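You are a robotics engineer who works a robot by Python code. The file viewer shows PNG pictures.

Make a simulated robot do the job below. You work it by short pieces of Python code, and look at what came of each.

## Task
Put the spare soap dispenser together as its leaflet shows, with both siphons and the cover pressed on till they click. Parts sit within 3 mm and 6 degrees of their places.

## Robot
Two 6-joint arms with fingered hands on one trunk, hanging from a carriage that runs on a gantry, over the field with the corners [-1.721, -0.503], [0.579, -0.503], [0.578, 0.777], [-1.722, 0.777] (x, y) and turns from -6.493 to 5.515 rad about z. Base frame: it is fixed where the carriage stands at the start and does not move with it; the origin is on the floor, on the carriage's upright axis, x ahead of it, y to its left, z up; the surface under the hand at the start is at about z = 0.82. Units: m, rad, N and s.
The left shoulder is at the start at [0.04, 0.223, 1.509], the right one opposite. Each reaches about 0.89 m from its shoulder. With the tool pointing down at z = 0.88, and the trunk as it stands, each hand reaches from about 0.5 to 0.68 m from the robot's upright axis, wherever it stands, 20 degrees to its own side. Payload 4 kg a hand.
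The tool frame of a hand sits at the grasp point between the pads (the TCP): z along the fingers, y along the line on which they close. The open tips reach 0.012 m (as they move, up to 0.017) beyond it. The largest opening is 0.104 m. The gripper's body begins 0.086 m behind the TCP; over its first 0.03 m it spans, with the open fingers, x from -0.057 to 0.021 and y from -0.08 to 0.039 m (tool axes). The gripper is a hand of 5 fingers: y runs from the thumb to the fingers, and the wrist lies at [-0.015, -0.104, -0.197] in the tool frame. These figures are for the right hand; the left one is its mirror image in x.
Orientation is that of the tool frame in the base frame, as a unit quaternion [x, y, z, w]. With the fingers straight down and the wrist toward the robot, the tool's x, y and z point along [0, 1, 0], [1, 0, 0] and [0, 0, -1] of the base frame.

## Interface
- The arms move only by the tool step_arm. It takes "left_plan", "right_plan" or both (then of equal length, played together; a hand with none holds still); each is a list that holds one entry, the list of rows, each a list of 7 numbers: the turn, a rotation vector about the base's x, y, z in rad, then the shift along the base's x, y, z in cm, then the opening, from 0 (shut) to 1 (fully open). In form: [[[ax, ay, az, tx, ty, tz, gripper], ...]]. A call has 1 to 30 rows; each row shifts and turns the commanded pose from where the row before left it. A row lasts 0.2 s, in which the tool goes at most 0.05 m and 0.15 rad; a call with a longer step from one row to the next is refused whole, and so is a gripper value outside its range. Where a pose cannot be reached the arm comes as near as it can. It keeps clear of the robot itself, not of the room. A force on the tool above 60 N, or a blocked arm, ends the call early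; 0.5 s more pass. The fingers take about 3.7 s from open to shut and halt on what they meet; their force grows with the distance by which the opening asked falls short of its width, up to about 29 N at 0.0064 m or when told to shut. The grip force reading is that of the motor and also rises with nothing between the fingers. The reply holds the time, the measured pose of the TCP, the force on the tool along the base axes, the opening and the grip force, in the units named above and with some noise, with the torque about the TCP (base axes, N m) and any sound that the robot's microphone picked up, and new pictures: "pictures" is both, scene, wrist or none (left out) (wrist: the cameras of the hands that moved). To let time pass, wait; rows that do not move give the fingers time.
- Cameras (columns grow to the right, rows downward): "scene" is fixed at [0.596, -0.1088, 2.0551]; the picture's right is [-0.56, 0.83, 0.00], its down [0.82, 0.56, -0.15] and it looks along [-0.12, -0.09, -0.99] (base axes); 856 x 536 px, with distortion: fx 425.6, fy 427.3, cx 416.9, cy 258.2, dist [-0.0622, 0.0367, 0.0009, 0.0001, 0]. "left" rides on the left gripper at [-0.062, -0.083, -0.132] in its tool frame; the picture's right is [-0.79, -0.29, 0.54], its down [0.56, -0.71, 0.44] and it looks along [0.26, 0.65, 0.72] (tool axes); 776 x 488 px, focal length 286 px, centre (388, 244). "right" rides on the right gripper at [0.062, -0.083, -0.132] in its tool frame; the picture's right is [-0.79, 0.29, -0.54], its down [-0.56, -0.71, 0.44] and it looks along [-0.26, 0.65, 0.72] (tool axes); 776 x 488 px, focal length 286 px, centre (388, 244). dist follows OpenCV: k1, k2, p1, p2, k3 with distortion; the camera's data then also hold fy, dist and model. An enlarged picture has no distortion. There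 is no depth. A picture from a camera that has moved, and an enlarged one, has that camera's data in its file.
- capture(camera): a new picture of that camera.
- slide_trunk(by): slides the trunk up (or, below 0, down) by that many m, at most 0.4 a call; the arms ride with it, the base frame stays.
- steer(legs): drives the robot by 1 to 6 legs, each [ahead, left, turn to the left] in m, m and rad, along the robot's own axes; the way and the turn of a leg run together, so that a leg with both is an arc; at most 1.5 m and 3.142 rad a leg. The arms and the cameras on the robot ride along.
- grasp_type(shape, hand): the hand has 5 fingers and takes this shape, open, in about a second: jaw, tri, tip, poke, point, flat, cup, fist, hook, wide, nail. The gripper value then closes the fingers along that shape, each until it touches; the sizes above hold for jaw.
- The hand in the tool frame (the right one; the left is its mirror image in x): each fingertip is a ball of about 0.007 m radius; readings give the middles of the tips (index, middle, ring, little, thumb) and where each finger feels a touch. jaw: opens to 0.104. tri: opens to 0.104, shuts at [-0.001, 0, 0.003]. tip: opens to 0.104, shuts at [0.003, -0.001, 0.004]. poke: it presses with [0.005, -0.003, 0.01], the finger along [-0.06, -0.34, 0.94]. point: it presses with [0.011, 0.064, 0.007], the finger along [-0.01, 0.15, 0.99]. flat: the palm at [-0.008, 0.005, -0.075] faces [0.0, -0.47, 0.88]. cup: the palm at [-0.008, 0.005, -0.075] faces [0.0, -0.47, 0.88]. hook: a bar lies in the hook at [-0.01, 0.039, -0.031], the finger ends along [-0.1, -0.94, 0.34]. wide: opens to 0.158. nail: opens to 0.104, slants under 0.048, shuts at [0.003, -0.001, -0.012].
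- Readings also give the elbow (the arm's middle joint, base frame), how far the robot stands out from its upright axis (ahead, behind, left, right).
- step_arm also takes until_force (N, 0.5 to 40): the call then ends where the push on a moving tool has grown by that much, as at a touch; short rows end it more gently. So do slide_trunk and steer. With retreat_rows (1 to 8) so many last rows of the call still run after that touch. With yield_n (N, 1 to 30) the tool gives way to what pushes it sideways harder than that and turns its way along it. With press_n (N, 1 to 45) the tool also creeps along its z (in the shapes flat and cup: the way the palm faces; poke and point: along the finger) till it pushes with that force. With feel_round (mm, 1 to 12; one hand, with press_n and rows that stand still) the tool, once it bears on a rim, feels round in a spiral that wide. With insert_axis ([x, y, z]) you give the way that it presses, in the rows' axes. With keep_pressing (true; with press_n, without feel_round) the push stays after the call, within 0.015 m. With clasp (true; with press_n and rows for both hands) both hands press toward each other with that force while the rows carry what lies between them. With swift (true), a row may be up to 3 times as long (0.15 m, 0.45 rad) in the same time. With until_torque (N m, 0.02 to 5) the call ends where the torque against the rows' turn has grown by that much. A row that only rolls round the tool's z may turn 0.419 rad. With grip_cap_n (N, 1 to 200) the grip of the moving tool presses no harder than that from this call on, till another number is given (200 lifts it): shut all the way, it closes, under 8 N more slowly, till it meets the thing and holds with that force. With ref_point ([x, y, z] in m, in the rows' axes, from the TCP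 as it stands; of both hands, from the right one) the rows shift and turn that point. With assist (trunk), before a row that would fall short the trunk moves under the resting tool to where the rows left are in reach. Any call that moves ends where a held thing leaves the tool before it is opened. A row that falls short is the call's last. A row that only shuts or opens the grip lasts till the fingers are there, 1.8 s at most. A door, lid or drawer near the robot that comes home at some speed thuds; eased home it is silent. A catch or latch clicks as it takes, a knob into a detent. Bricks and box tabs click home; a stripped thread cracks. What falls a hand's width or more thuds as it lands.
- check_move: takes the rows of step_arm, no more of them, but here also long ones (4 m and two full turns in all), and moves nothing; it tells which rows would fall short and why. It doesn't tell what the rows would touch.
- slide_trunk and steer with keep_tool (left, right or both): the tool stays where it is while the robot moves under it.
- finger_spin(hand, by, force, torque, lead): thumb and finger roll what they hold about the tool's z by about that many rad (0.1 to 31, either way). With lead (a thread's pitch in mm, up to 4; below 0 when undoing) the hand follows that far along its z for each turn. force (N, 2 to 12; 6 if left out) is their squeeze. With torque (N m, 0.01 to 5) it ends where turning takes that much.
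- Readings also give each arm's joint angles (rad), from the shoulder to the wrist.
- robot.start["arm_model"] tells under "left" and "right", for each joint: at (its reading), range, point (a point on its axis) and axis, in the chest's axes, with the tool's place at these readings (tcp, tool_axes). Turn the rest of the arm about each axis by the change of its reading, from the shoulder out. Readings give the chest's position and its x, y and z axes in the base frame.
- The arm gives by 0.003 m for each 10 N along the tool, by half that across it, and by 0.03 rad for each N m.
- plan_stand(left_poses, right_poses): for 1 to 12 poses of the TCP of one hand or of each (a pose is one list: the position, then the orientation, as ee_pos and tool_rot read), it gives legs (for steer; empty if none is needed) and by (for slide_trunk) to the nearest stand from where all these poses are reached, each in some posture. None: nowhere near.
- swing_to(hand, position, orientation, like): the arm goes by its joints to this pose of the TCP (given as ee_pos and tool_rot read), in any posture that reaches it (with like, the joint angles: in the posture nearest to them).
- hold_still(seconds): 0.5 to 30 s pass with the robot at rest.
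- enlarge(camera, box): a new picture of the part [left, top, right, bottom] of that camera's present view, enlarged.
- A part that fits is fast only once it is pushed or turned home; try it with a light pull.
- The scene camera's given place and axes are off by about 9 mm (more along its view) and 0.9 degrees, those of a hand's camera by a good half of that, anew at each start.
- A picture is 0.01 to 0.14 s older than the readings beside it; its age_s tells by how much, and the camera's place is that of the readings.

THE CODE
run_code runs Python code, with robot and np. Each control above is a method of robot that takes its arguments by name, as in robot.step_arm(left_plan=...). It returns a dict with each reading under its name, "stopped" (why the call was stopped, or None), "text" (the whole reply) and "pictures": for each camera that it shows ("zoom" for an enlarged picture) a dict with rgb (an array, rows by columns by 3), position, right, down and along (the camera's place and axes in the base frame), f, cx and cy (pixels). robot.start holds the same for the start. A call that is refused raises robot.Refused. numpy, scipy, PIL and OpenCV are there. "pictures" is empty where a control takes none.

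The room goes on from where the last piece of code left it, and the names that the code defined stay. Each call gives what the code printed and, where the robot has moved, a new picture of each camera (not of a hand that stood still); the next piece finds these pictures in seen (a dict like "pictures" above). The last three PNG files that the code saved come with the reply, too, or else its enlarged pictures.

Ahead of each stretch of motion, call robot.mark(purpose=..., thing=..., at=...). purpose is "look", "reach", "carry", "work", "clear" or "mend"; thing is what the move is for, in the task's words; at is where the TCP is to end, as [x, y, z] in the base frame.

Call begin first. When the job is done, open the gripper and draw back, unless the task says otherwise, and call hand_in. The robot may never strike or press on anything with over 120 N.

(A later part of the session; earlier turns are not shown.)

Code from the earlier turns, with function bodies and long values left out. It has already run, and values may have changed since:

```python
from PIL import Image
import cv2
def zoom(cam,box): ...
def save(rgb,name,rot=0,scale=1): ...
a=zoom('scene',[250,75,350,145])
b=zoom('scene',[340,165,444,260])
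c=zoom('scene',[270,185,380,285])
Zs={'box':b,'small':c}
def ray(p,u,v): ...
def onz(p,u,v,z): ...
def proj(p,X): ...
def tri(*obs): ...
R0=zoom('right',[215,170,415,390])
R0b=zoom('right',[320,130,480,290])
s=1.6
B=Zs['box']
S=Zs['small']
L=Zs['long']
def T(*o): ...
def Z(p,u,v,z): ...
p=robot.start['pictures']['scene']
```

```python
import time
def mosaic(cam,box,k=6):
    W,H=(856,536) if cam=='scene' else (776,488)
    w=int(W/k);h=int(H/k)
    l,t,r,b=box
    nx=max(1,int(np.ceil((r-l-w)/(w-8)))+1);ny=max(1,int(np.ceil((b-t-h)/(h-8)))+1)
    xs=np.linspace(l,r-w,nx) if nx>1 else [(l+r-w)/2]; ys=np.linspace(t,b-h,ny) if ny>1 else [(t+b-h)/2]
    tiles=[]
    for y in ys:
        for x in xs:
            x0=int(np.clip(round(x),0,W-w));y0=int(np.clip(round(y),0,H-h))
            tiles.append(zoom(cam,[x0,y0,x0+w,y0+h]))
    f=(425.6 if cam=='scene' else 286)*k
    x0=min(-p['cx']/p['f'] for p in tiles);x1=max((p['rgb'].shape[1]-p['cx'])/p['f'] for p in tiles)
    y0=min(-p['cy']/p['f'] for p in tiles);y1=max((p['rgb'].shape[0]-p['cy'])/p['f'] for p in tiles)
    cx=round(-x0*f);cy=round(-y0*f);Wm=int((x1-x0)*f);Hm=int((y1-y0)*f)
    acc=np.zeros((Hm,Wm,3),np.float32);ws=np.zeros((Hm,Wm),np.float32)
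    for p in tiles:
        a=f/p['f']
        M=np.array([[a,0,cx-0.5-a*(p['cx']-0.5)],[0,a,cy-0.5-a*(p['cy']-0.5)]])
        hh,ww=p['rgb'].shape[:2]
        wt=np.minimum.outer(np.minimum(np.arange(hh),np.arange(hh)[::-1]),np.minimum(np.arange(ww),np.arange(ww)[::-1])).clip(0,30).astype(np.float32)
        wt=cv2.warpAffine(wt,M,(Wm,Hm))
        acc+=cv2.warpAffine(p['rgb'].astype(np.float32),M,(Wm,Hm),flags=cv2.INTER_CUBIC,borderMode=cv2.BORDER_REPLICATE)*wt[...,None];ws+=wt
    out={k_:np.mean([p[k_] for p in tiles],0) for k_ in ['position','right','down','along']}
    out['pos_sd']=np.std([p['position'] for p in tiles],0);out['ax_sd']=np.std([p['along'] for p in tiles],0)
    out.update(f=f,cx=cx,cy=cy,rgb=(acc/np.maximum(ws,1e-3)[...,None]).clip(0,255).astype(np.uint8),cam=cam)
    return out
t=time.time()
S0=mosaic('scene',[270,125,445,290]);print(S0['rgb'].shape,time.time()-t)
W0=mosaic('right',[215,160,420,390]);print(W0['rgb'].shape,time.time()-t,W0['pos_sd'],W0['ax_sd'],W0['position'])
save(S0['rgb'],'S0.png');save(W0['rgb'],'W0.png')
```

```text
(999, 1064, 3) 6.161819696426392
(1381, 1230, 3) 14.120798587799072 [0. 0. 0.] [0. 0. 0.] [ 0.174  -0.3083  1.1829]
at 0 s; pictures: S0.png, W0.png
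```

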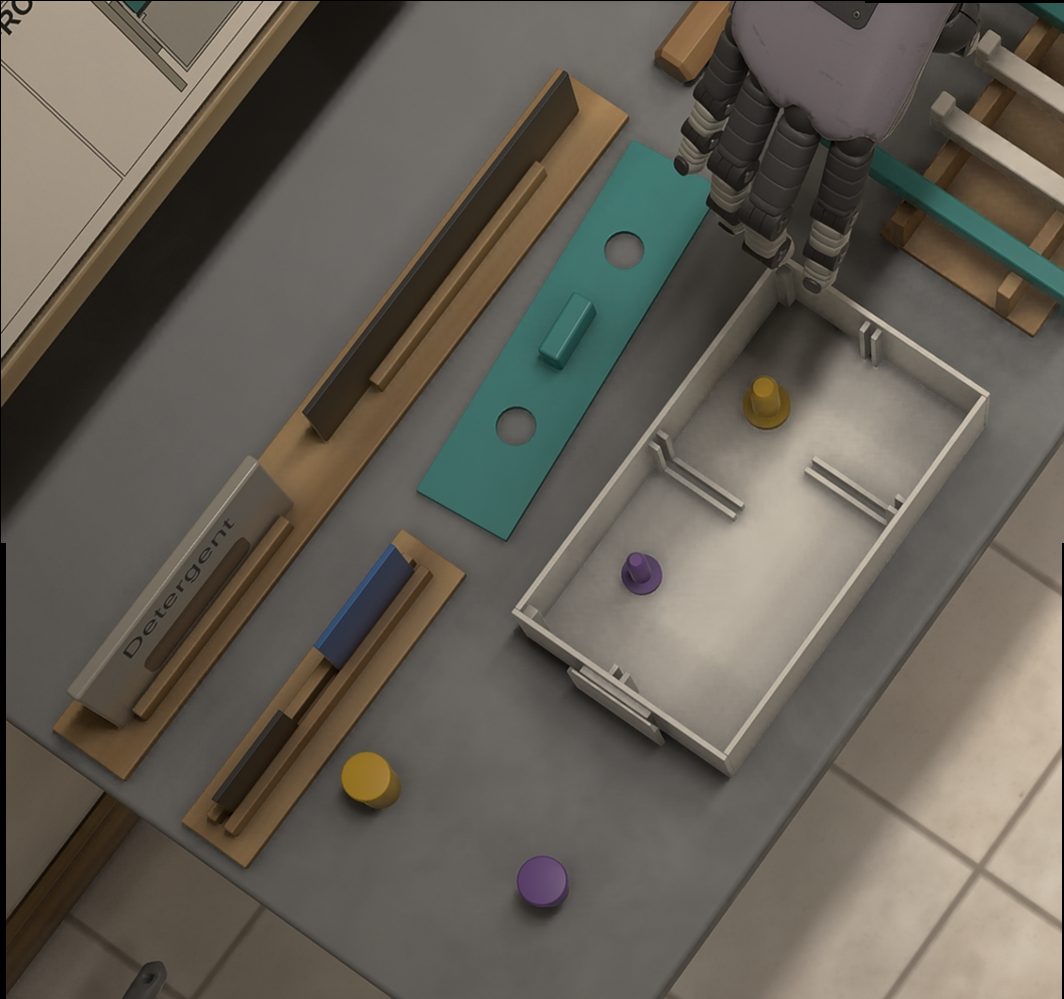

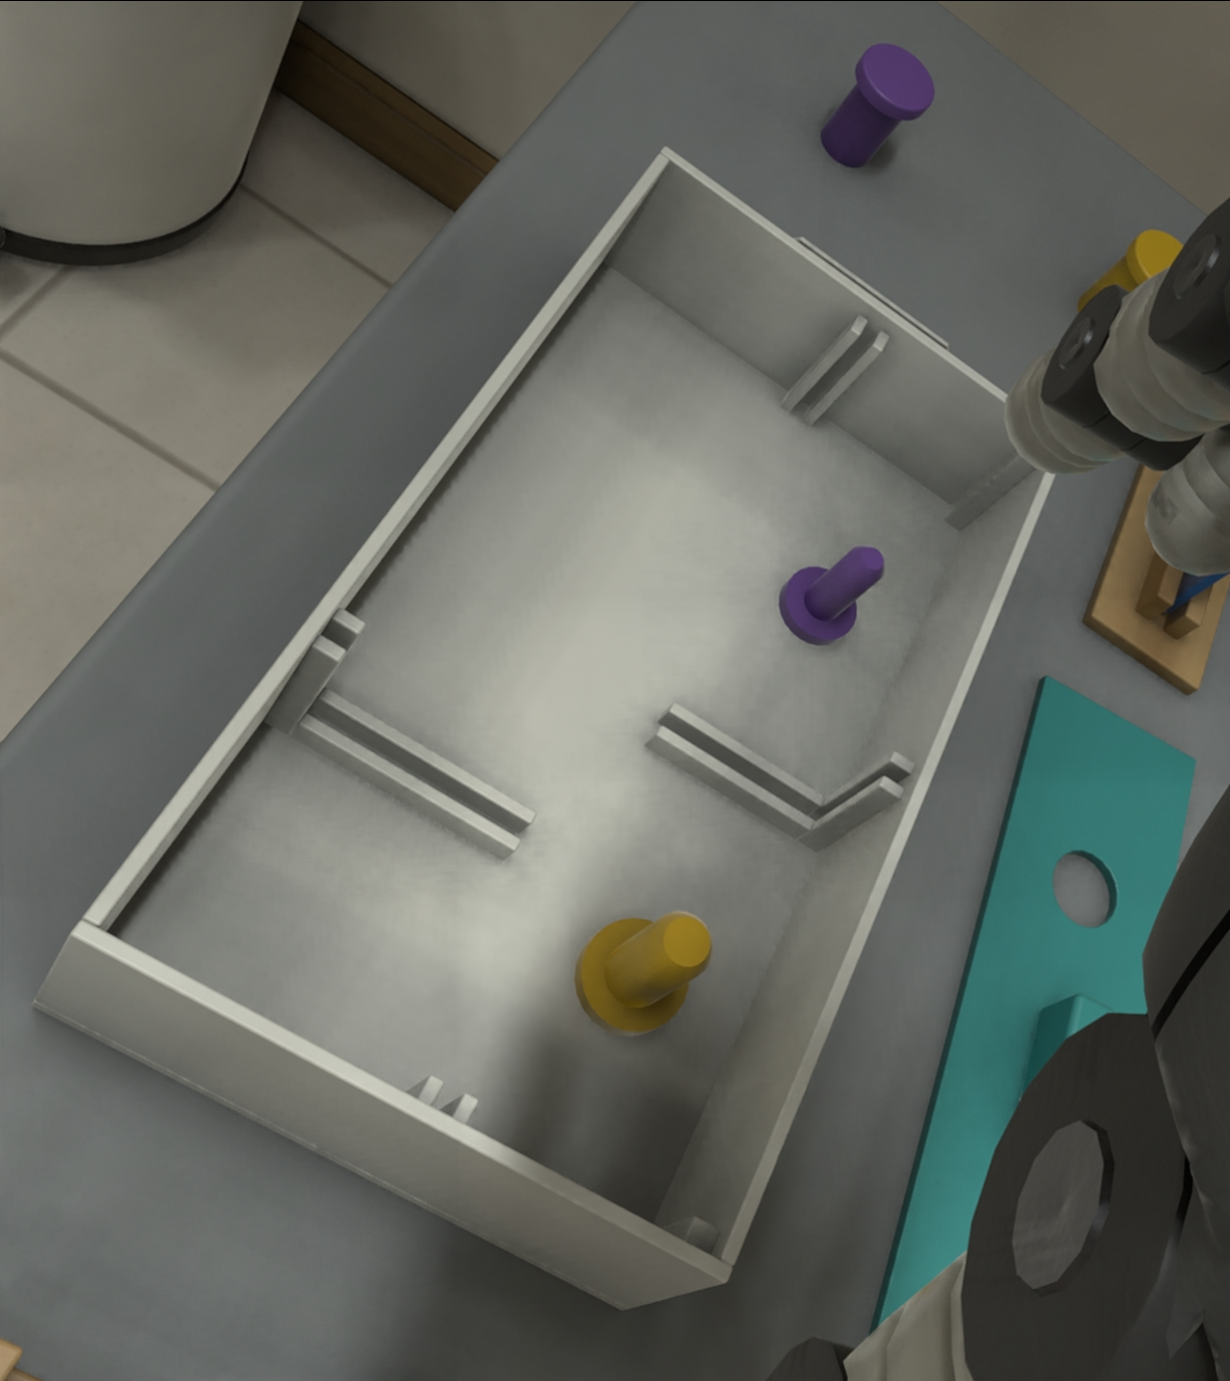

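```python
from scipy.spatial.transform import Rotation as Rot
from scipy.optimize import least_squares
a=zoom('right',[460,290,776,488]);save(a['rgb'],'a.png');Rsh=a
b=zoom('right',[590,120,776,237]);save(b['rgb'],'b.png');Rlf=b
p=robot.start['pictures']['scene']
print('floor corner',onz(p,232,332,0),onz(p,500,533,0),onz(p,283,258,0))
print('cupboard',onz(p,757,380,.85),onz(p,690,536,0),onz(p,760,410,0))
pr=robot.start['pictures']['right'];print({k:(v if k!='rgb' else v.shape) for k,v in pr.items()})
print(tri((p,185,179),(pr,720,158)))
print(robot.start['right_ee_pos'],robot.start['right_tool_rot'],robot.start['right_joint angles'])
```

```text
floor corner [ 1.1349 -0.8189  0.    ] [1.1594 0.7323 0.    ] [ 0.7077 -0.8297  0.    ]
cupboard [0.1885 0.7715 0.85  ] [0.6856 1.4566 0.    ] [0.0158 1.4678 0.    ]
{'position': array([ 0.174 , -0.3083,  1.1829]), 'right': array([ 0.2886, -0.7886,  0.543 ]), 'down': array([-0.7056, -0.5585, -0.4362]), 'along': array([ 0.6473, -0.2572, -0.7176]), 'f': 285.9, 'cx': 388.0, 'cy': 244.0, 'age_s': 0.105, 'rgb': (488, 776, 3)}
(array([ 0.6262, -0.6877,  1.1992]), [0.8, 0.8])
[0.256, -0.3687, 1.05] [0.706, 0.708, 0.0, -0.001] [-0.962, 0.852, 0.0, 2.299, -0.04, -0.703, 0.883]
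at 0 s; pictures: a.png, b.png
```

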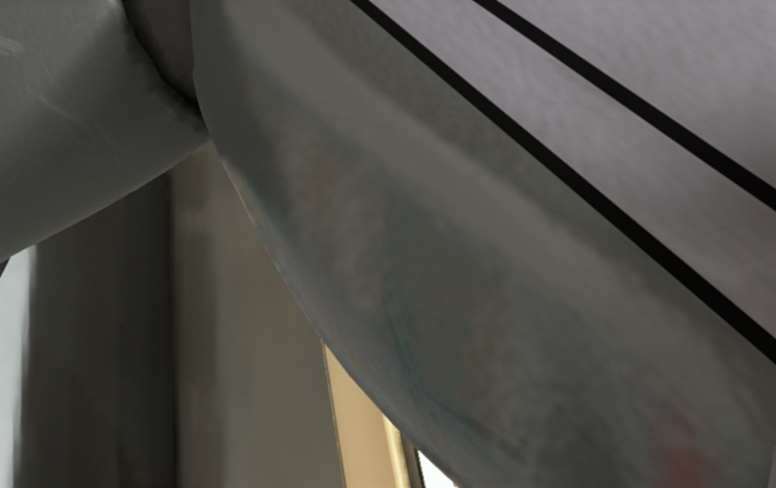

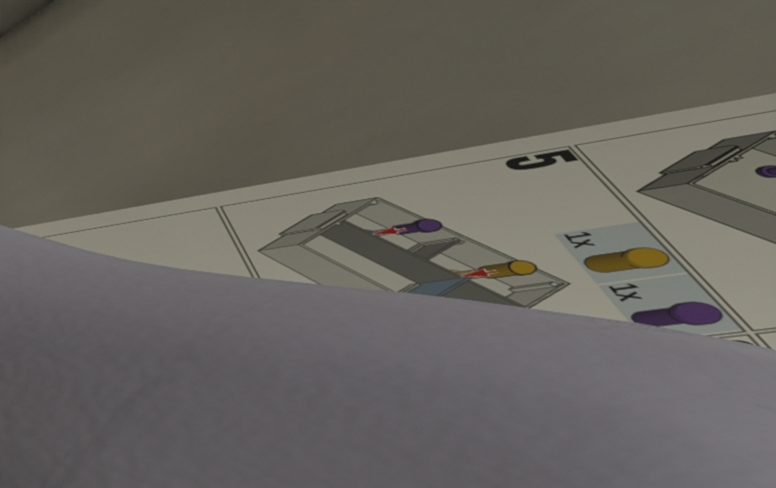

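```python
def edge_x(o1,o2):
    (a,d),(b,e)=ray(*o1),ray(*o2)
    t=np.linalg.solve(np.array([d[1:],-e[1:]]).T,(b-a)[1:]);return a+d*t[0],b+e*t[1]
print('ledge bottom front',edge_x((S0,0,403),(Rsh,335,440)))
print('leaflet bottom',edge_x((S0,0,335),(Rsh,420,465)))
AM=robot.start['arm_model']
def fk(q,h='right',full=False):
    m=AM[h];R=np.eye(3);t=np.zeros(3);pts=[];axs=[]
    for i in range(7):
        ax=np.array(m['axis'][i]);p=np.array(m['point'][i])
        pts.append(R@p+t);axs.append(R@ax)
        if i==2: continue
        Ri=Rot.from_rotvec(ax/np.linalg.norm(ax)*(q[i]-m['at'][i])).as_matrix()
        t=t+R@(p-Ri@p);R=R@Ri
    P=R@np.array(m['tcp'])+t;Rt=R@np.array(m['tool_axes']).T
    return (P,Rt,np.array(pts),np.array(axs)) if full else (P,Rt)
IDX=[0,1,3,4,5,6]
def ik(P,Rt,q0,h='right',n=40):
    q=np.array(q0,float);rg=np.array(AM[h]['range'])
    for it in range(n):
        p,R,pts,axs=fk(q,h,True)
        e=np.r_[P-p,0.3*Rot.from_matrix(Rt@R.T).as_rotvec()]
        J=np.array([np.r_[np.cross(axs[i],p-pts[i]),0.3*axs[i]] for i in IDX]).T
        if np.linalg.norm(e)<1e-4:break
        dq=J.T@np.linalg.solve(J@J.T+1e-4*np.eye(6),e);dq*=min(1,0.4/np.abs(dq).max())
        q[IDX]+=dq;q=np.clip(q,rg[:,0],rg[:,1])
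    marg=np.minimum(q-rg[:,0],rg[:,1]-q)[IDX].min()
    return q,np.linalg.norm(e),marg,np.linalg.svd(J)[1][-1]
def Rdown(yaw):  # yaw = direction of tool y, deg
    a=np.radians(yaw);y=np.array([np.cos(a),np.sin(a),0]);z=np.array([0,0,-1.]);return np.array([np.cross(y,z),y,z]).T
poses=[([.34,-.553,.86],-90),([.34,-.553,.96],-90),([.365,-.357,.86],-90),([.6,-.478,.86],-90),([.365,-.387,.93],-180),([.365,-.387,.86],-180),([.51,-.48,.86],-90),([.326,-.325,.86],-180),([.575,-.427,.855],-90),([.31,-.385,.86],-90),([.55,-.553,.88],-90),([.55,-.553,.98],-90),([.485,-.353,.96],-180),([.485,-.353,.88],-180)]
poses0=[(p,0 if (y==-180 and p[0]<.4) else y) for p,y in poses]
def evalstand(x,y,hd,z,poses,verbose=False):
    Rc=Rot.from_euler('z',hd).as_matrix();c=np.array([x,y,z]);q=AM['right']['at'];ms=[];ss=[]
    for P,yaw in poses:
        q,e,m,sv=ik(Rc.T@(np.array(P)-c),Rc.T@Rdown(yaw),q)
        if verbose: print(P,yaw,q.round(2),round(e,4),round(m,2),round(sv,3),'elbow',(Rc@fk(q,full=True)[2][3]+c).round(2))
        elif e>1e-3: return None
        ms.append(m);ss.append(sv)
    return min(ms),min(ss)
res=[]
for hd in [0,-.3,-.6]:
  for x in [0,.1,.2,.3,.4]:
    for y in [-.1,0,.1,.2]:
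      for z in [1.51,1.43,1.35]:
        r=evalstand(x,y,hd,z,poses)
        if r: res.append((round(r[0],2),round(r[1],3),x,y,hd,z))
res.sort(key=lambda r:-r[1])
for r in res[:40]: print(r)
```

```text
ledge bottom front (array([ 0.5366, -0.6   ,  1.0304]), array([ 0.2437, -0.6   ,  1.0304]))
leaflet bottom (array([ 0.5147, -0.6081,  1.0501]), array([ 0.2418, -0.6081,  1.0501]))
at 0 s; pictures: none, as the robot has not moved
```

```python
print(fk(AM['right']['at']))
evalstand(0,0,0,1.51,poses,True)
evalstand(.25,0,0,1.45,poses,True)
def q_of(R): return Rot.from_matrix(R).as_quat().tolist()
pp=[list(P)+q_of(Rdown(y)) for P,y in poses]
print(robot.plan_stand(right_poses=pp[:1]+pp[2:4]+pp[5:])['text'])
```

```text
(array([ 0.2569, -0.3689, -0.4596]), array([[-0.0012,  1.    , -0.0001],
       [ 1.    ,  0.0012,  0.001 ],
       [ 0.001 , -0.0001, -1.    ]]))
[0.34, -0.553, 0.86] -90 [-0.04  0.35  0.    1.1  -0.33 -1.09  1.74] 0.0 0.75 0.109 elbow [ 0.06 -0.34  1.19]
[0.34, -0.553, 0.96] -90 [-0.16  0.48  0.    1.54 -0.18 -1.41  1.67] 0.0 0.59 0.124 elbow [ 0.02 -0.38  1.2 ]
[0.365, -0.357, 0.86] -90 [-0.03 -0.04  0.    1.21 -0.72 -1.27  1.82] 0.0 0.36 0.12 elbow [ 0.06 -0.21  1.17]
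[0.6, -0.478, 0.86] -90 [ 0.61  0.13  0.    0.43 -0.54 -1.01  1.74] 0.07 0.4 0.003 elbow [ 0.26 -0.27  1.25]
[0.365, -0.387, 0.93] -180 [ 0.31  0.17  0.    1.11  0.11 -2.01  3.  ] 0.0302 0.0 0.096 elbow [ 0.17 -0.28  1.2 ]
[0.365, -0.387, 0.86] -180 [ 0.44  0.14  0.    0.66  0.07 -1.76  3.  ] 0.0074 0.0 0.051 elbow [ 0.21 -0.27  1.22]
[0.51, -0.48, 0.86] -90 [ 0.71  0.16  0.    0.03 -0.74 -0.81  2.01] 0.0033 0.0 0.002 elbow [ 0.28 -0.28  1.27]
[0.326, -0.325, 0.86] -180 [ 1.49 -0.13  0.    1.94 -1.4   0.87  2.62] 1.4128 0.27 0.068 elbow [ 0.38 -0.18  1.51]
[0.575, -0.427, 0.855] -90 [ 1.17 -0.05  0.    0.03  0.96  2.01  3.  ] 0.8226 0.0 0.013 elbow [ 0.37 -0.21  1.4 ]
[0.31, -0.385, 0.86] -90 [-0.09  0.38  0.    1.53  2.86  1.47  3.  ] 0.5387 0.0 0.136 elbow [ 0.04 -0.35  1.19]
[0.55, -0.553, 0.88] -90 [0.65 0.42 0.   0.54 2.84 1.   3.  ] 0.5076 0.0 0.013 elbow [ 0.25 -0.36  1.28]
[0.55, -0.553, 0.98] -90 [0.78 0.5  0.   0.54 2.86 1.17 3.  ] 0.4434 0.0 0.035 elbow [ 0.27 -0.39  1.32]
[0.485, -0.353, 0.96] -180 [0.81 0.36 0.   0.43 2.86 2.01 3.  ] 0.8765 0.0 0.022 elbow [ 0.29 -0.34  1.31]
[0.485, -0.353, 0.88] -180 [0.71 0.37 0.   0.43 2.86 2.01 3.  ] 0.8902 0.0 0.022 elbow [ 0.27 -0.35  1.29]
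[0.34, -0.553, 0.86] -90 [-0.93  0.63  0.    1.77 -0.24 -1.06  2.19] 0.0 0.22 0.113 elbow [ 0.08 -0.43  1.26]
[0.34, -0.553, 0.96] -90 [-1.15  1.4   0.    2.21 -0.06 -1.2   2.97] 0.1674 0.0 0.019 elbow [ 0.25 -0.56  1.4 ]
[0.365, -0.357, 0.86] -90 [-1.15  2.57  0.    2.51  0.65 -1.57  3.  ] 0.4042 0.0 0.063 elbow [ 0.57 -0.41  1.54]
[0.6, -0.478, 0.86] -90 [-1.15  2.52  0.    1.92  0.7  -0.98  3.  ] 0.2944 0.0 0.11 elbow [ 0.56 -0.42  1.54]
[0.365, -0.387, 0.93] -180 [-1.15  2.31  0.    2.37  1.22 -0.8   3.  ] 0.4589 0.0 0.071 elbow [ 0.51 -0.48  1.52]
[0.365, -0.387, 0.86] -180 [-1.15  2.57  0.    2.26  1.26 -0.69  3.  ] 0.5261 0.0 0.07 elbow [ 0.57 -0.41  1.54]
[0.51, -0.48, 0.86] -90 [-1.15  2.33  0.    2.1   0.49 -1.2   3.  ] 0.3101 0.0 0.101 elbow [ 0.52 -0.47  1.52]
[0.326, -0.325, 0.86] -180 [-1.15  2.57  0.    2.4   1.01 -0.75  3.  ] 0.6058 0.0 0.08 elbow [ 0.57 -0.41  1.54]
[0.575, -0.427, 0.855] -90 [-1.15  2.57  0.    2.02  0.72 -1.04  3.  ] 0.2959 0.0 0.108 elbow [ 0.57 -0.41  1.54]
[0.31, -0.385, 0.86] -90 [-1.15  2.47  0.    2.51  0.64 -1.77  3.  ] 0.4579 0.0 0.057 elbow [ 0.55 -0.44  1.53]
[0.55, -0.553, 0.88] -90 [-1.15  2.18  0.    1.89  0.47 -0.98  3.  ] 0.2515 0.0 0.108 elbow [ 0.48 -0.51  1.5 ]
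[0.55, -0.553, 0.98] -90 [-1.15  1.94  0.    2.03  0.54 -1.08  2.99] 0.057 0.0 0.074 elbow [ 0.42 -0.54  1.47]
[0.485, -0.353, 0.96] -180 [-1.15  2.57  0.    2.25  1.78 -0.4   3.  ] 0.3393 0.0 0.03 elbow [ 0.57 -0.41  1.54]
[0.485, -0.353, 0.88] -180 [-1.15  2.57  0.    2.14  1.48 -0.42  3.  ] 0.4398 0.0 0.042 elbow [ 0.57 -0.41  1.54]
legs: [[0.225, -0.075, 0.0], [0.0, 0.0, 0.262]]
by: 0.0
at 0 s; pictures: scene
```

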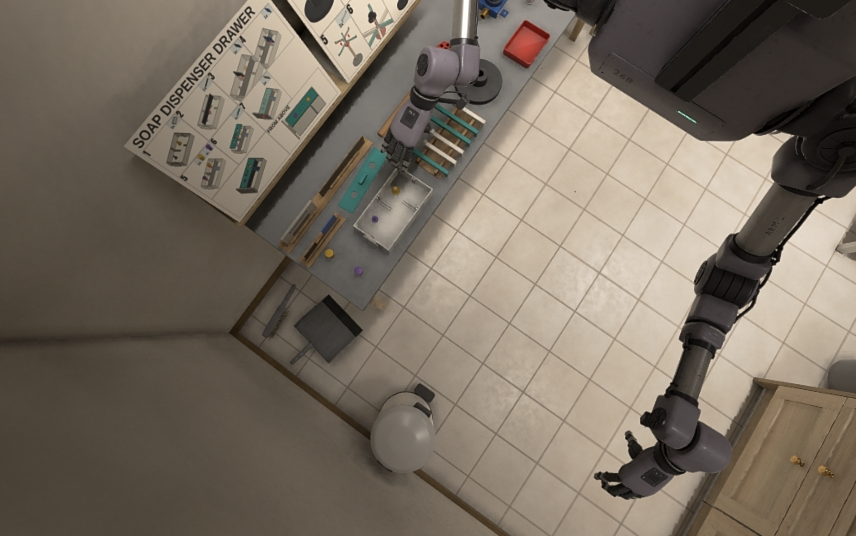

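```python
def evalstand(x,y,hd,z,poses,verbose=False):
    Rc=Rot.from_euler('z',hd).as_matrix();c=np.array([x,y,z]);ms=[];ss=[]
    for P,yaw in poses:
        q0=[0,.4,0,1.5,0,-1.2,np.clip(hd-np.radians(yaw),-2.7,2.7)]
        q,e,m,sv=ik(Rc.T@(np.array(P)-c),Rc.T@Rdown(yaw),q0,n=15)
        if verbose: print(P,yaw,q.round(2),round(e,4),round(m,2),round(sv,3),'elbow',(Rc@fk(q,full=True)[2][3]+c).round(2))
        elif e>1e-3: return None
        ms.append(m);ss.append(sv)
    return min(ms),min(ss)
res=[];t=time.time()
for hd in [-.2,-.4,-.6,-.8,-1.0,-1.2]:
  for x in [.1,.2,.25,.3,.35,.4,.5]:
    for y in [-.1,0,.1,.2]:
      for z in [1.51,1.45,1.38]:
        r=evalstand(x,y,hd,z,poses0[::-1])
        if r:
            lh=Rot.from_euler('z',hd).apply([.66,.47,0])+[x,y,0]
            res.append((float(round(r[0],2)),float(round(r[1],3)),x,y,hd,z,lh[:2].round(2)))
res.sort(key=lambda r:-r[0]);print(time.time()-t)
for r in res[:40]: print(r)
```

```text
3.818315267562866
(0.14, 0.066, 0.5, 0.1, -1.0, 1.51, array([ 1.25, -0.2 ]))
(0.08, 0.025, 0.35, 0.1, -0.8, 1.51, array([ 1.15, -0.05]))
(0.08, 0.057, 0.5, 0, -0.8, 1.51, array([ 1.3 , -0.15]))
(0.07, 0.002, 0.5, 0.2, -0.8, 1.51, array([1.3 , 0.05]))
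(0.05, 0.062, 0.4, 0.1, -0.8, 1.51, array([ 1.2 , -0.05]))
(0.05, 0.028, 0.5, 0.2, -1.0, 1.45, array([ 1.25, -0.1 ]))
(0.04, 0.025, 0.5, 0.2, -1.2, 1.38, array([ 1.18, -0.24]))
(0.03, 0.06, 0.5, 0.1, -0.8, 1.51, array([ 1.3 , -0.05]))
(0.03, 0.088, 0.5, 0.1, -1.0, 1.45, array([ 1.25, -0.2 ]))
(0.0, 0.04, 0.25, 0, -0.6, 1.51, array([1.06, 0.02]))
(0.0, 0.029, 0.5, 0, -0.8, 1.45, array([ 1.3 , -0.15]))
at 0 s; pictures: none, as the robot has not moved
```

```python
def evalstand(x,y,hd,z,poses,verbose=False):
    Rc=Rot.from_euler('z',hd).as_matrix();c=np.array([x,y,z]);ms=[];ss=[]
    for h,P,yaw in poses:
        sg=1 if h=='right' else -1
        q0=[0,.4,0,1.5,0,-1.2,np.clip(sg*(hd-np.radians(yaw)),-2.7,2.7)]
        q,e,m,sv=ik(Rc.T@(np.array(P)-c),Rc.T@Rdown(yaw),q0,h,n=15)
        if verbose: print(h,P,yaw,q.round(2),round(e,4),round(m,2),round(sv,3),'elbow',(Rc@fk(q,h,full=True)[2][3]+c).round(2))
        elif e>1e-3: return None
        ms.append(m);ss.append(sv)
    return min(ms),min(ss)
PP=[('right',p,y) for p,y in poses0[:10]]+[('left',p,y) for p,y in poses0[10:]]+[('left',[.72,-.38,1.0],-180),('right',[.575,-.43,.96],-90),('right',[.326,-.325,.94],0)]
res=[];t=time.time()
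for hd in [-1.1,-1.25,-1.4,-1.57]:
  for x in [.3,.35,.4,.45,.5]:
    for y in [0,.04,.08,.12,.16]:
      for z in [1.51,1.47,1.43,1.38]:
        r=evalstand(x,y,hd,z,PP)
        if r:
            res.append((float(round(r[0],2)),float(round(r[1],3)),x,y,hd,z))
res.sort(key=lambda r:-min(r[0],r[1]*4));print(time.time()-t)
for r in res[:25]: print(r)
pl=robot.start['pictures']['left']
for u,v in [(110,190),(285,0)]:
    o,d=ray(pl,u,v);print('rail',o+d*(1.09-o[0])/d[0])
```

```text
3.7165210247039795
rail [1.09   0.8668 1.1244]
rail [1.09   0.3917 1.1187]
at 0 s; pictures: none, as the robot has not moved
```

```python
evalstand(.42,.08,-1.57,1.47,PP,True)
```

```text
right [0.34, -0.553, 0.86] -90 [ 0.67 -0.27  0.    0.27 -0.76 -0.4   0.73] 0.0001 0.13 0.018 elbow [ 0.29 -0.19  1.23]
right [0.34, -0.553, 0.96] -90 [ 0.49 -0.36  0.    0.98 -0.47 -0.87  0.26] 0.0 0.05 0.093 elbow [ 0.32 -0.14  1.2 ]
right [0.365, -0.357, 0.86] -90 [-0.1  -0.4   0.    1.35 -0.64 -0.64  0.18] 0.0695 0.0 0.074 elbow [0.33 0.04 1.15]
right [0.6, -0.478, 0.86] -90 [ 0.78 -0.4   0.    0.03 -1.64 -0.57  1.71] 0.3073 0.0 0.004 elbow [ 0.33 -0.2   1.27]
right [0.365, -0.387, 0.93] 0 [ 0.3  -0.26  0.    1.37  0.39 -1.62 -1.47] 0.0 0.14 0.128 elbow [ 0.29 -0.09  1.16]
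right [0.365, -0.387, 0.86] 0 [ 0.34 -0.22  0.    1.09  0.44 -1.4  -1.57] 0.0 0.18 0.098 elbow [ 0.27 -0.1   1.16]
right [0.51, -0.48, 0.86] -90 [ 0.59 -0.4   0.    0.18 -1.36 -0.51  1.31] 0.0882 0.0 0.016 elbow [ 0.33 -0.16  1.22]
right [0.326, -0.325, 0.86] 0 [ 0.13 -0.17  0.    1.4   0.47 -1.52 -1.57] 0.0 0.23 0.131 elbow [ 0.26 -0.03  1.14]
right [0.575, -0.427, 0.855] -90 [ 0.39 -0.4   0.    0.39 -1.46 -0.61  1.25] 0.1952 0.0 0.038 elbow [ 0.33 -0.11  1.19]
right [0.31, -0.385, 0.86] -90 [-0.03 -0.37  0.    1.36 -0.46 -0.7   0.12] 0.0001 0.03 0.087 elbow [0.32 0.02 1.15]
left [0.55, -0.553, 0.88] -90 [ 0.54 -0.23  0.    0.66 -0.41 -0.6   0.32] 0.0 0.17 0.058 elbow [ 0.57 -0.16  1.2 ]
left [0.55, -0.553, 0.98] -90 [ 0.46 -0.28  0.    1.14 -0.34 -0.97  0.14] 0.0 0.12 0.11 elbow [ 0.55 -0.13  1.19]
left [0.485, -0.353, 0.96] -180 [ 0.19 -0.29  0.    1.61  0.37 -1.76 -1.44] 0.0 0.11 0.133 elbow [ 0.54 -0.05  1.15]
left [0.485, -0.353, 0.88] -180 [ 0.21 -0.24  0.    1.34  0.41 -1.53 -1.54] 0.0 0.16 0.126 elbow [ 0.56 -0.06  1.15]
left [0.72, -0.38, 1.0] -180 [ 0.29  0.36  0.    1.58  1.03 -1.81 -1.38] 0.0 0.2 0.117 elbow [ 0.77 -0.08  1.17]
right [0.575, -0.43, 0.96] -90 [ 0.11 -0.4   0.    1.21 -1.2  -0.86  0.39] 0.3723 0.0 0.089 elbow [ 0.33 -0.02  1.16]
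right [0.326, -0.325, 0.94] 0 [ 0.1  -0.22  0.    1.68  0.44 -1.75 -1.46] 0.0 0.18 0.131 elbow [ 0.27 -0.03  1.14]
at 0 s; pictures: none, as the robot has not moved
```

```python
PR=[p for p in PP if p[0]=='right']
PL=[p for p in PP if p[0]=='left'][:4]
PRf=[('right',p,y) for h,p,y in PL]
def search(PS,hds,xs,ys,zs,n=12):
    res=[]
    for hd in hds:
      for x in xs:
        for y in ys:
          for z in zs:
            r=evalstand(x,y,hd,z,PS)
            if r:
                lh=Rot.from_euler('z',hd).apply([.66,.47,0])+[x,y,0]
                res.append((float(round(r[0],2)),float(round(r[1],3)),x,y,hd,z,lh[:2].round(2)))
    res.sort(key=lambda r:-min(r[0],r[1]*4))
    for r in res[:n]: print(r)
    print('--',len(res));return res
hds=[0,-.3,-.6,-.9,-1.2,-1.57,-1.9];xs=[.1,.2,.3,.4,.5,.57];ys=[-.1,-.05,0,.05,.1,.15,.2];zs=[1.54,1.51,1.45,1.38]
r1=search(PR,hds,xs,ys,zs,20)
r2=search(PL,hds,xs,ys,zs)
r3=search(PRf,hds,xs,ys,zs)
r4=search(PR+[('left',[.75,-.33,1.0],-180)],hds,xs,ys,zs)
```

```text
(0.25, 0.077, 0.2, 0.05, -0.3, 1.45, array([0.97, 0.3 ]))
(0.33, 0.062, 0.3, 0.15, -0.6, 1.45, array([1.11, 0.17]))
(0.33, 0.062, 0.5, 0.15, -0.9, 1.51, array([ 1.28, -0.07]))
(0.24, 0.06, 0.5, 0.1, -0.9, 1.51, array([ 1.28, -0.12]))
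(0.25, 0.059, 0.5, 0.1, -0.9, 1.54, array([ 1.28, -0.12]))
(0.26, 0.058, 0.1, 0, 0, 1.45, array([0.76, 0.47]))
(0.23, 0.075, 0.3, 0.1, -0.6, 1.45, array([1.11, 0.12]))
(0.25, 0.057, 0.2, 0.1, -0.3, 1.45, array([0.97, 0.35]))
(0.22, 0.062, 0.2, 0, -0.3, 1.51, array([0.97, 0.25]))
(0.22, 0.054, 0.4, 0.2, -0.9, 1.38, array([ 1.18, -0.02]))
(0.27, 0.053, 0.4, 0.1, -0.6, 1.54, array([1.21, 0.12]))
(0.21, 0.058, 0.4, 0.05, -0.6, 1.54, array([1.21, 0.07]))
(0.41, 0.051, 0.57, 0.15, -0.9, 1.51, array([ 1.35, -0.07]))
(0.4, 0.049, 0.5, 0.2, -0.9, 1.45, array([ 1.28, -0.02]))
(0.19, 0.075, 0.1, -0.05, 0, 1.45, array([0.76, 0.42]))
(0.23, 0.046, 0.1, -0.05, 0, 1.51, array([0.76, 0.42]))
(0.18, 0.079, 0.57, 0.2, -1.2, 1.38, array([ 1.25, -0.24]))
(0.18, 0.043, 0.2, -0.05, 0, 1.54, array([0.86, 0.42]))
(0.36, 0.043, 0.57, 0.1, -0.9, 1.54, array([ 1.35, -0.12]))
(0.17, 0.085, 0.2, 0, -0.3, 1.45, array([0.97, 0.25]))
-- 116
(0.46, 0.104, 0.2, -0.05, -1.57, 1.51, array([ 0.67, -0.71]))
(0.5, 0.099, 0.2, -0.1, -1.57, 1.51, array([ 0.67, -0.76]))
(0.57, 0.099, 0.3, 0.1, -1.9, 1.45, array([ 0.53, -0.68]))
(0.4, 0.098, 0.4, 0.05, -1.9, 1.45, array([ 0.63, -0.73]))
(0.39, 0.098, 0.4, -0.05, -1.9, 1.51, array([ 0.63, -0.83]))
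(0.39, 0.112, 0.4, 0.1, -1.9, 1.45, array([ 0.63, -0.68]))
(0.48, 0.097, 0.3, 0, -1.9, 1.51, array([ 0.53, -0.78]))
(0.61, 0.097, 0.3, 0.05, -1.9, 1.51, array([ 0.53, -0.73]))
(0.44, 0.097, 0.4, 0, -1.9, 1.51, array([ 0.63, -0.78]))
(0.57, 0.095, 0.2, -0.1, -1.57, 1.54, array([ 0.67, -0.76]))
(0.47, 0.093, 0.1, 0, -1.57, 1.45, array([ 0.57, -0.66]))
(0.39, 0.092, 0.2, 0, -1.57, 1.51, array([ 0.67, -0.66]))
-- 173
(0.18, 0.083, 0.57, 0.05, -0.9, 1.54, array([ 1.35, -0.17]))
(0.17, 0.093, 0.57, -0.05, -0.6, 1.54, array([ 1.38, -0.03]))
(0.17, 0.057, 0.5, 0.1, -0.9, 1.54, array([ 1.28, -0.12]))
(0.17, 0.043, 0.57, 0.15, -0.9, 1.54, array([ 1.35, -0.07]))
(0.16, 0.086, 0.57, 0, -0.9, 1.54, array([ 1.35, -0.22]))
(0.16, 0.072, 0.57, 0.1, -0.9, 1.54, array([ 1.35, -0.12]))
(0.14, 0.074, 0.5, 0.05, -0.9, 1.54, array([ 1.28, -0.17]))
(0.13, 0.093, 0.57, -0.1, -0.3, 1.54, array([1.34, 0.15]))
(0.13, 0.1, 0.57, 0, -0.9, 1.51, array([ 1.35, -0.22]))
(0.13, 0.065, 0.57, 0.15, -1.2, 1.45, array([ 1.25, -0.29]))
(0.12, 0.094, 0.57, -0.05, -0.3, 1.54, array([1.34, 0.2 ]))
(0.12, 0.091, 0.5, 0.05, -0.9, 1.51, array([ 1.28, -0.17]))
-- 74
(0.06, 0.069, 0.5, 0.2, -1.2, 1.38, array([ 1.18, -0.24]))
(0.06, 0.037, 0.57, 0.1, -1.2, 1.54, array([ 1.25, -0.34]))
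(0.05, 0.023, 0.4, 0.1, -0.9, 1.45, array([ 1.18, -0.12]))
(0.05, 0.052, 0.57, 0.05, -1.2, 1.54, array([ 1.25, -0.39]))
(0.04, 0.059, 0.57, 0.1, -1.2, 1.51, array([ 1.25, -0.34]))
(0.03, 0.02, 0.4, 0.05, -0.9, 1.54, array([ 1.18, -0.17]))
(0.02, 0.056, 0.5, 0.15, -1.2, 1.45, array([ 1.18, -0.29]))
(0.02, 0.078, 0.57, 0.15, -1.2, 1.45, array([ 1.25, -0.29]))
(0.02, 0.079, 0.57, 0.2, -1.2, 1.38, array([ 1.25, -0.24]))
(0.01, 0.067, 0.57, 0.05, -1.2, 1.51, array([ 1.25, -0.39]))
(0.0, 0.052, 0.4, 0.05, -0.9, 1.51, array([ 1.18, -0.17]))
-- 11
at 0 s; pictures: none, as the robot has not moved
```

```python
PR2=PR+[('right',[.336,-.483,.84],-86),('right',[.365,-.357,.95],-90),('right',[.568,-.33,.85],-90),('right',[.31,-.385,.94],-90)]
r1=search(PR2,[0,-.15,-.3,-.45],[.09,.12,.15,.18,.21,.24,.27],[-.06,-.03,0,.03,.06,.09],[1.49,1.47,1.45,1.43],20)
```

```text
(0.29, 0.071, 0.12, 0, 0, 1.49, array([0.78, 0.47]))
(0.26, 0.075, 0.15, 0.03, -0.15, 1.47, array([0.87, 0.4 ]))
(0.26, 0.071, 0.21, 0.09, -0.3, 1.47, array([0.98, 0.34]))
(0.29, 0.064, 0.15, 0.06, -0.15, 1.47, array([0.87, 0.43]))
(0.26, 0.063, 0.09, 0, 0, 1.45, array([0.75, 0.47]))
(0.26, 0.063, 0.12, 0.06, -0.15, 1.43, array([0.84, 0.43]))
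(0.25, 0.067, 0.12, 0, 0, 1.47, array([0.78, 0.47]))
(0.25, 0.065, 0.12, 0.03, -0.15, 1.45, array([0.84, 0.4 ]))
(0.25, 0.07, 0.15, 0.03, -0.15, 1.45, array([0.87, 0.4 ]))
(0.25, 0.081, 0.18, 0.03, -0.15, 1.49, array([0.9, 0.4]))
(0.25, 0.063, 0.18, 0.09, -0.3, 1.45, array([0.95, 0.34]))
(0.32, 0.061, 0.09, 0, 0, 1.47, array([0.75, 0.47]))
(0.26, 0.061, 0.12, 0.03, 0, 1.49, array([0.78, 0.5 ]))
(0.24, 0.065, 0.15, 0.06, -0.15, 1.45, array([0.87, 0.43]))
(0.26, 0.058, 0.15, 0.03, -0.15, 1.49, array([0.87, 0.4 ]))
(0.23, 0.071, 0.18, 0.06, -0.15, 1.49, array([0.9 , 0.43]))
(0.24, 0.056, 0.18, 0.09, -0.3, 1.43, array([0.95, 0.34]))
(0.22, 0.058, 0.12, 0.03, 0, 1.47, array([0.78, 0.5 ]))
(0.22, 0.067, 0.21, 0.06, -0.3, 1.49, array([0.98, 0.31]))
(0.22, 0.056, 0.21, 0.09, -0.3, 1.45, array([0.98, 0.34]))
-- 287
at 0 s; pictures: none, as the robot has not moved
```

```python
import pickle
SF0=mosaic('scene',[230,0,760,536],3)
WF0=mosaic('right',[0,0,520,488],3)
LOG=[]
def show(r,h='right'):
    LOG.append({k:v for k,v in r.items() if k!='pictures'})
    keys=['ee_pos','tool_rot','force','torque','grip_width','finger_force']
    print('t',r.get('time_s'),'stopped:',r.get('stopped'),'|',' '.join(f"{k}={r.get(h+'_'+k)}" for k in keys))
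    std=set(robot.start.keys())
    for k,v in r.items():
        if k not in std: print('   ',k,v)
W0['rd']={k:v for k,v in robot.start.items() if k not in('pictures','arm_model')}
robot.mark(purpose='reach',thing='long dividing wall',at=[0.381,-0.369,1.05])
r=robot.steer(legs=[[0.125,0,0]]);print(r['text']);show(r)
```

```text
time_s: 1.5
left_ee_pos: [0.716, 0.4244, 1.0486]
left_tool_rot: [0.707, 0.707, 0.0, 0.0]
left_force: [0.5, -0.9, 0.0]
left_torque: [0.01, 0.02, -0.02]
left_grip_width: 0.1038
left_finger_force: 0.1
left_shape: jaw
left_fingertips: [[-0.0116, 0.0582, 0.0025], [0.0099, 0.0595, 0.0041], [0.0312, 0.0594, -0.0004], [0.0554, 0.0546, -0.018], [0.0005, -0.0592, 0.002]]
left_joint angles: [0.37, 0.363, 0.0, 1.375, 0.391, -1.114, -0.077]
left_elbow: [0.3093, 0.3434, 1.219]
right_ee_pos: [0.3801, -0.3685, 1.0505]
right_tool_rot: [0.706, 0.708, 0.0, -0.001]
right_force: [0.3, 0.1, -0.3]
right_torque: [0.02, 0.0, -0.01]
right_grip_width: 0.1036
right_finger_force: 0.1
right_shape: jaw
right_fingertips: [[0.0113, 0.058, 0.0034], [-0.0095, 0.0582, 0.0038], [-0.031, 0.0595, 0.0005], [-0.0548, 0.0554, -0.0181], [0.0, -0.059, 0.0017]]
right_joint angles: [-0.962, 0.852, 0.0, 2.299, -0.04, -0.703, 0.883]
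right_elbow: [-0.0034, -0.4807, 1.3537]
trunk travel left (down, up): [-0.762, 0.038]
robot x, y, heading: [0.1245, 0.0043, -0.0]
stands out: [0.669, 0.206, 0.487, 0.563]
chest position: [0.1229, -0.0004, 1.5089]
chest axes: [[1.0, 0.0, 0.0001], [0.0, 1.0, 0.0], [-0.0001, 0.0, 1.0]]
t 1.5 stopped: None | ee_pos=[0.3801, -0.3685, 1.0505] tool_rot=[0.706, 0.708, 0.0, -0.001] force=[0.3, 0.1, -0.3] torque=[0.02, 0.0, -0.01] grip_width=0.1036 finger_force=0.1
at 1 s; pictures: scene, right, left, 046_zoom.png, 047_zoom.png, 048_zoom.png
```

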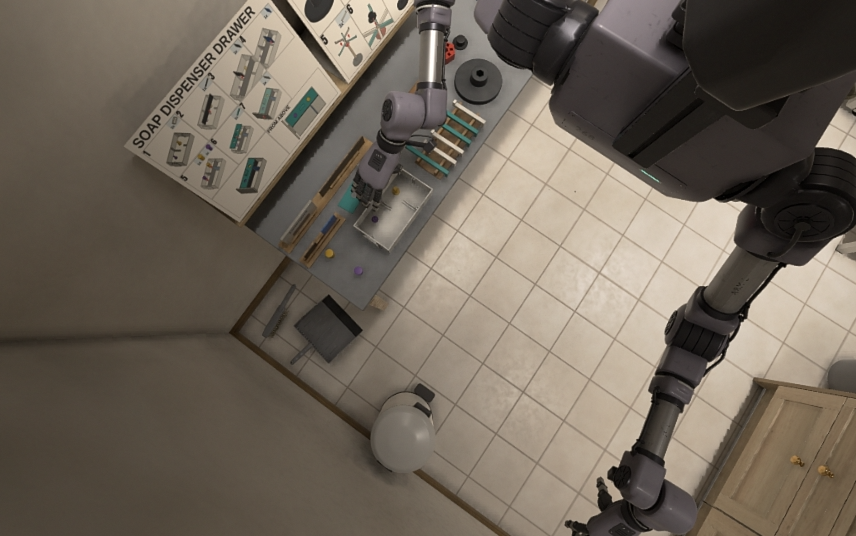

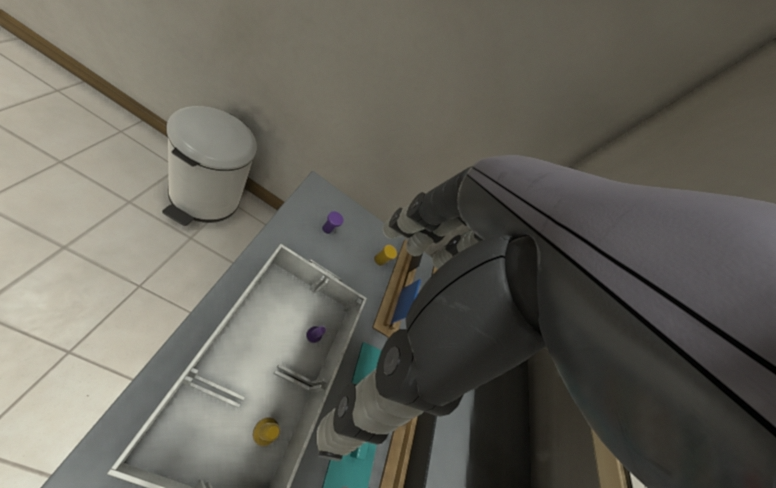

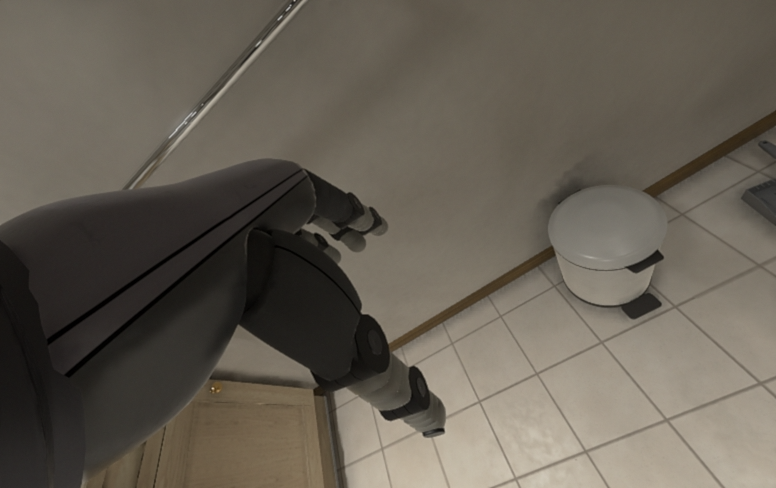

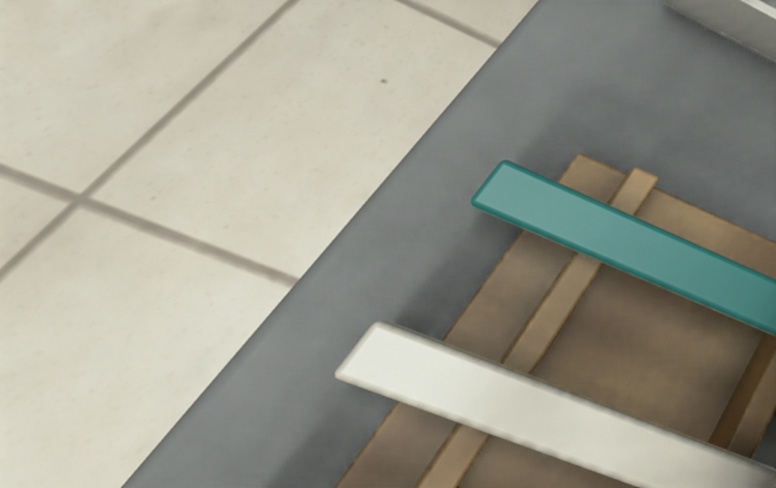

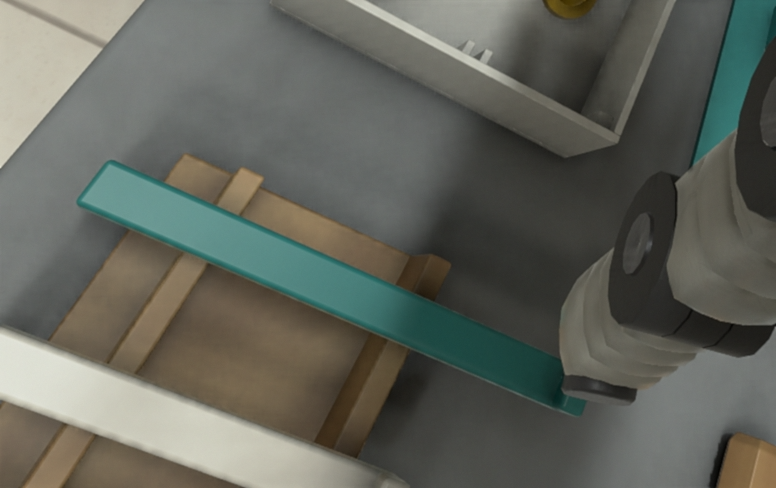

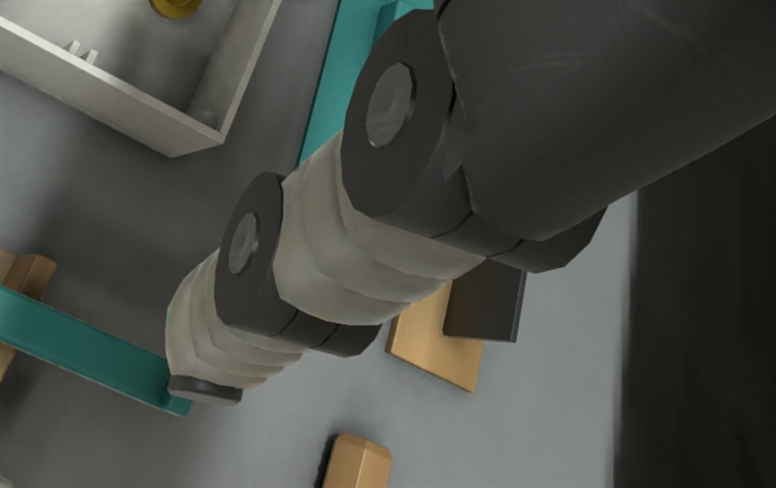

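```python
W1=mosaic('right',[100,200,440,488]);W1['rd']=LOG[-1]
WF1=mosaic('right',[0,0,520,488],3)
print(W1['rgb'].shape,W1['position'],W1['right'],W1['down'],W1['along'])
def crop(p,box,name,sc=1,pts=None,segs=None,grid=0,gam=1):
    l,t,r,b=[int(v) for v in box];l=max(l,0);t=max(t,0)
    im=p['rgb'][t:b,l:r]
    if gam!=1: im=(255*(im/255.)**gam).astype(np.uint8)
    im=cv2.resize(im,None,fx=sc,fy=sc,interpolation=cv2.INTER_CUBIC if sc>1 else cv2.INTER_AREA).copy()
    f=lambda uv:(int(round(((uv[0]-l)*sc-.5)*16)),int(round(((uv[1]-t)*sc-.5)*16)))
    for sg in segs or []:
        cv2.line(im,f(sg[0]),f(sg[1]),sg[2] if len(sg)>2 else (255,0,0),1,cv2.LINE_AA,4)
    for uv in (pts if pts is not None else []): cv2.circle(im,f(uv),20,(0,255,0),-1,cv2.LINE_AA,4)
    if grid:
        for x in range((l//grid+1)*grid,r,grid):
            cv2.line(im,(int((x-l)*sc),0),(int((x-l)*sc),8),(255,255,0));cv2.putText(im,str(x),(int((x-l)*sc)-14,20),0,.4,(255,255,0))
        for y in range((t//grid+1)*grid,b,grid):
            cv2.line(im,(0,int((y-t)*sc)),(8,int((y-t)*sc)),(255,255,0));cv2.putText(im,str(y),(10,int((y-t)*sc)+4),0,.4,(255,255,0))
    if name: Image.fromarray(im).save(name)
    return im
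crop(W1,[1000,0,2040,1000],'a.png',1)
crop(W1,[0,900,1500,1730],'b.png',1)
```

```text
(1729, 2040, 3) [ 0.2977 -0.3077  1.1821] [ 0.2897 -0.7888  0.5421] [-0.7056 -0.5588 -0.4358] [ 0.6467 -0.2563 -0.7184]
at 1 s; pictures: a.png, b.png
```

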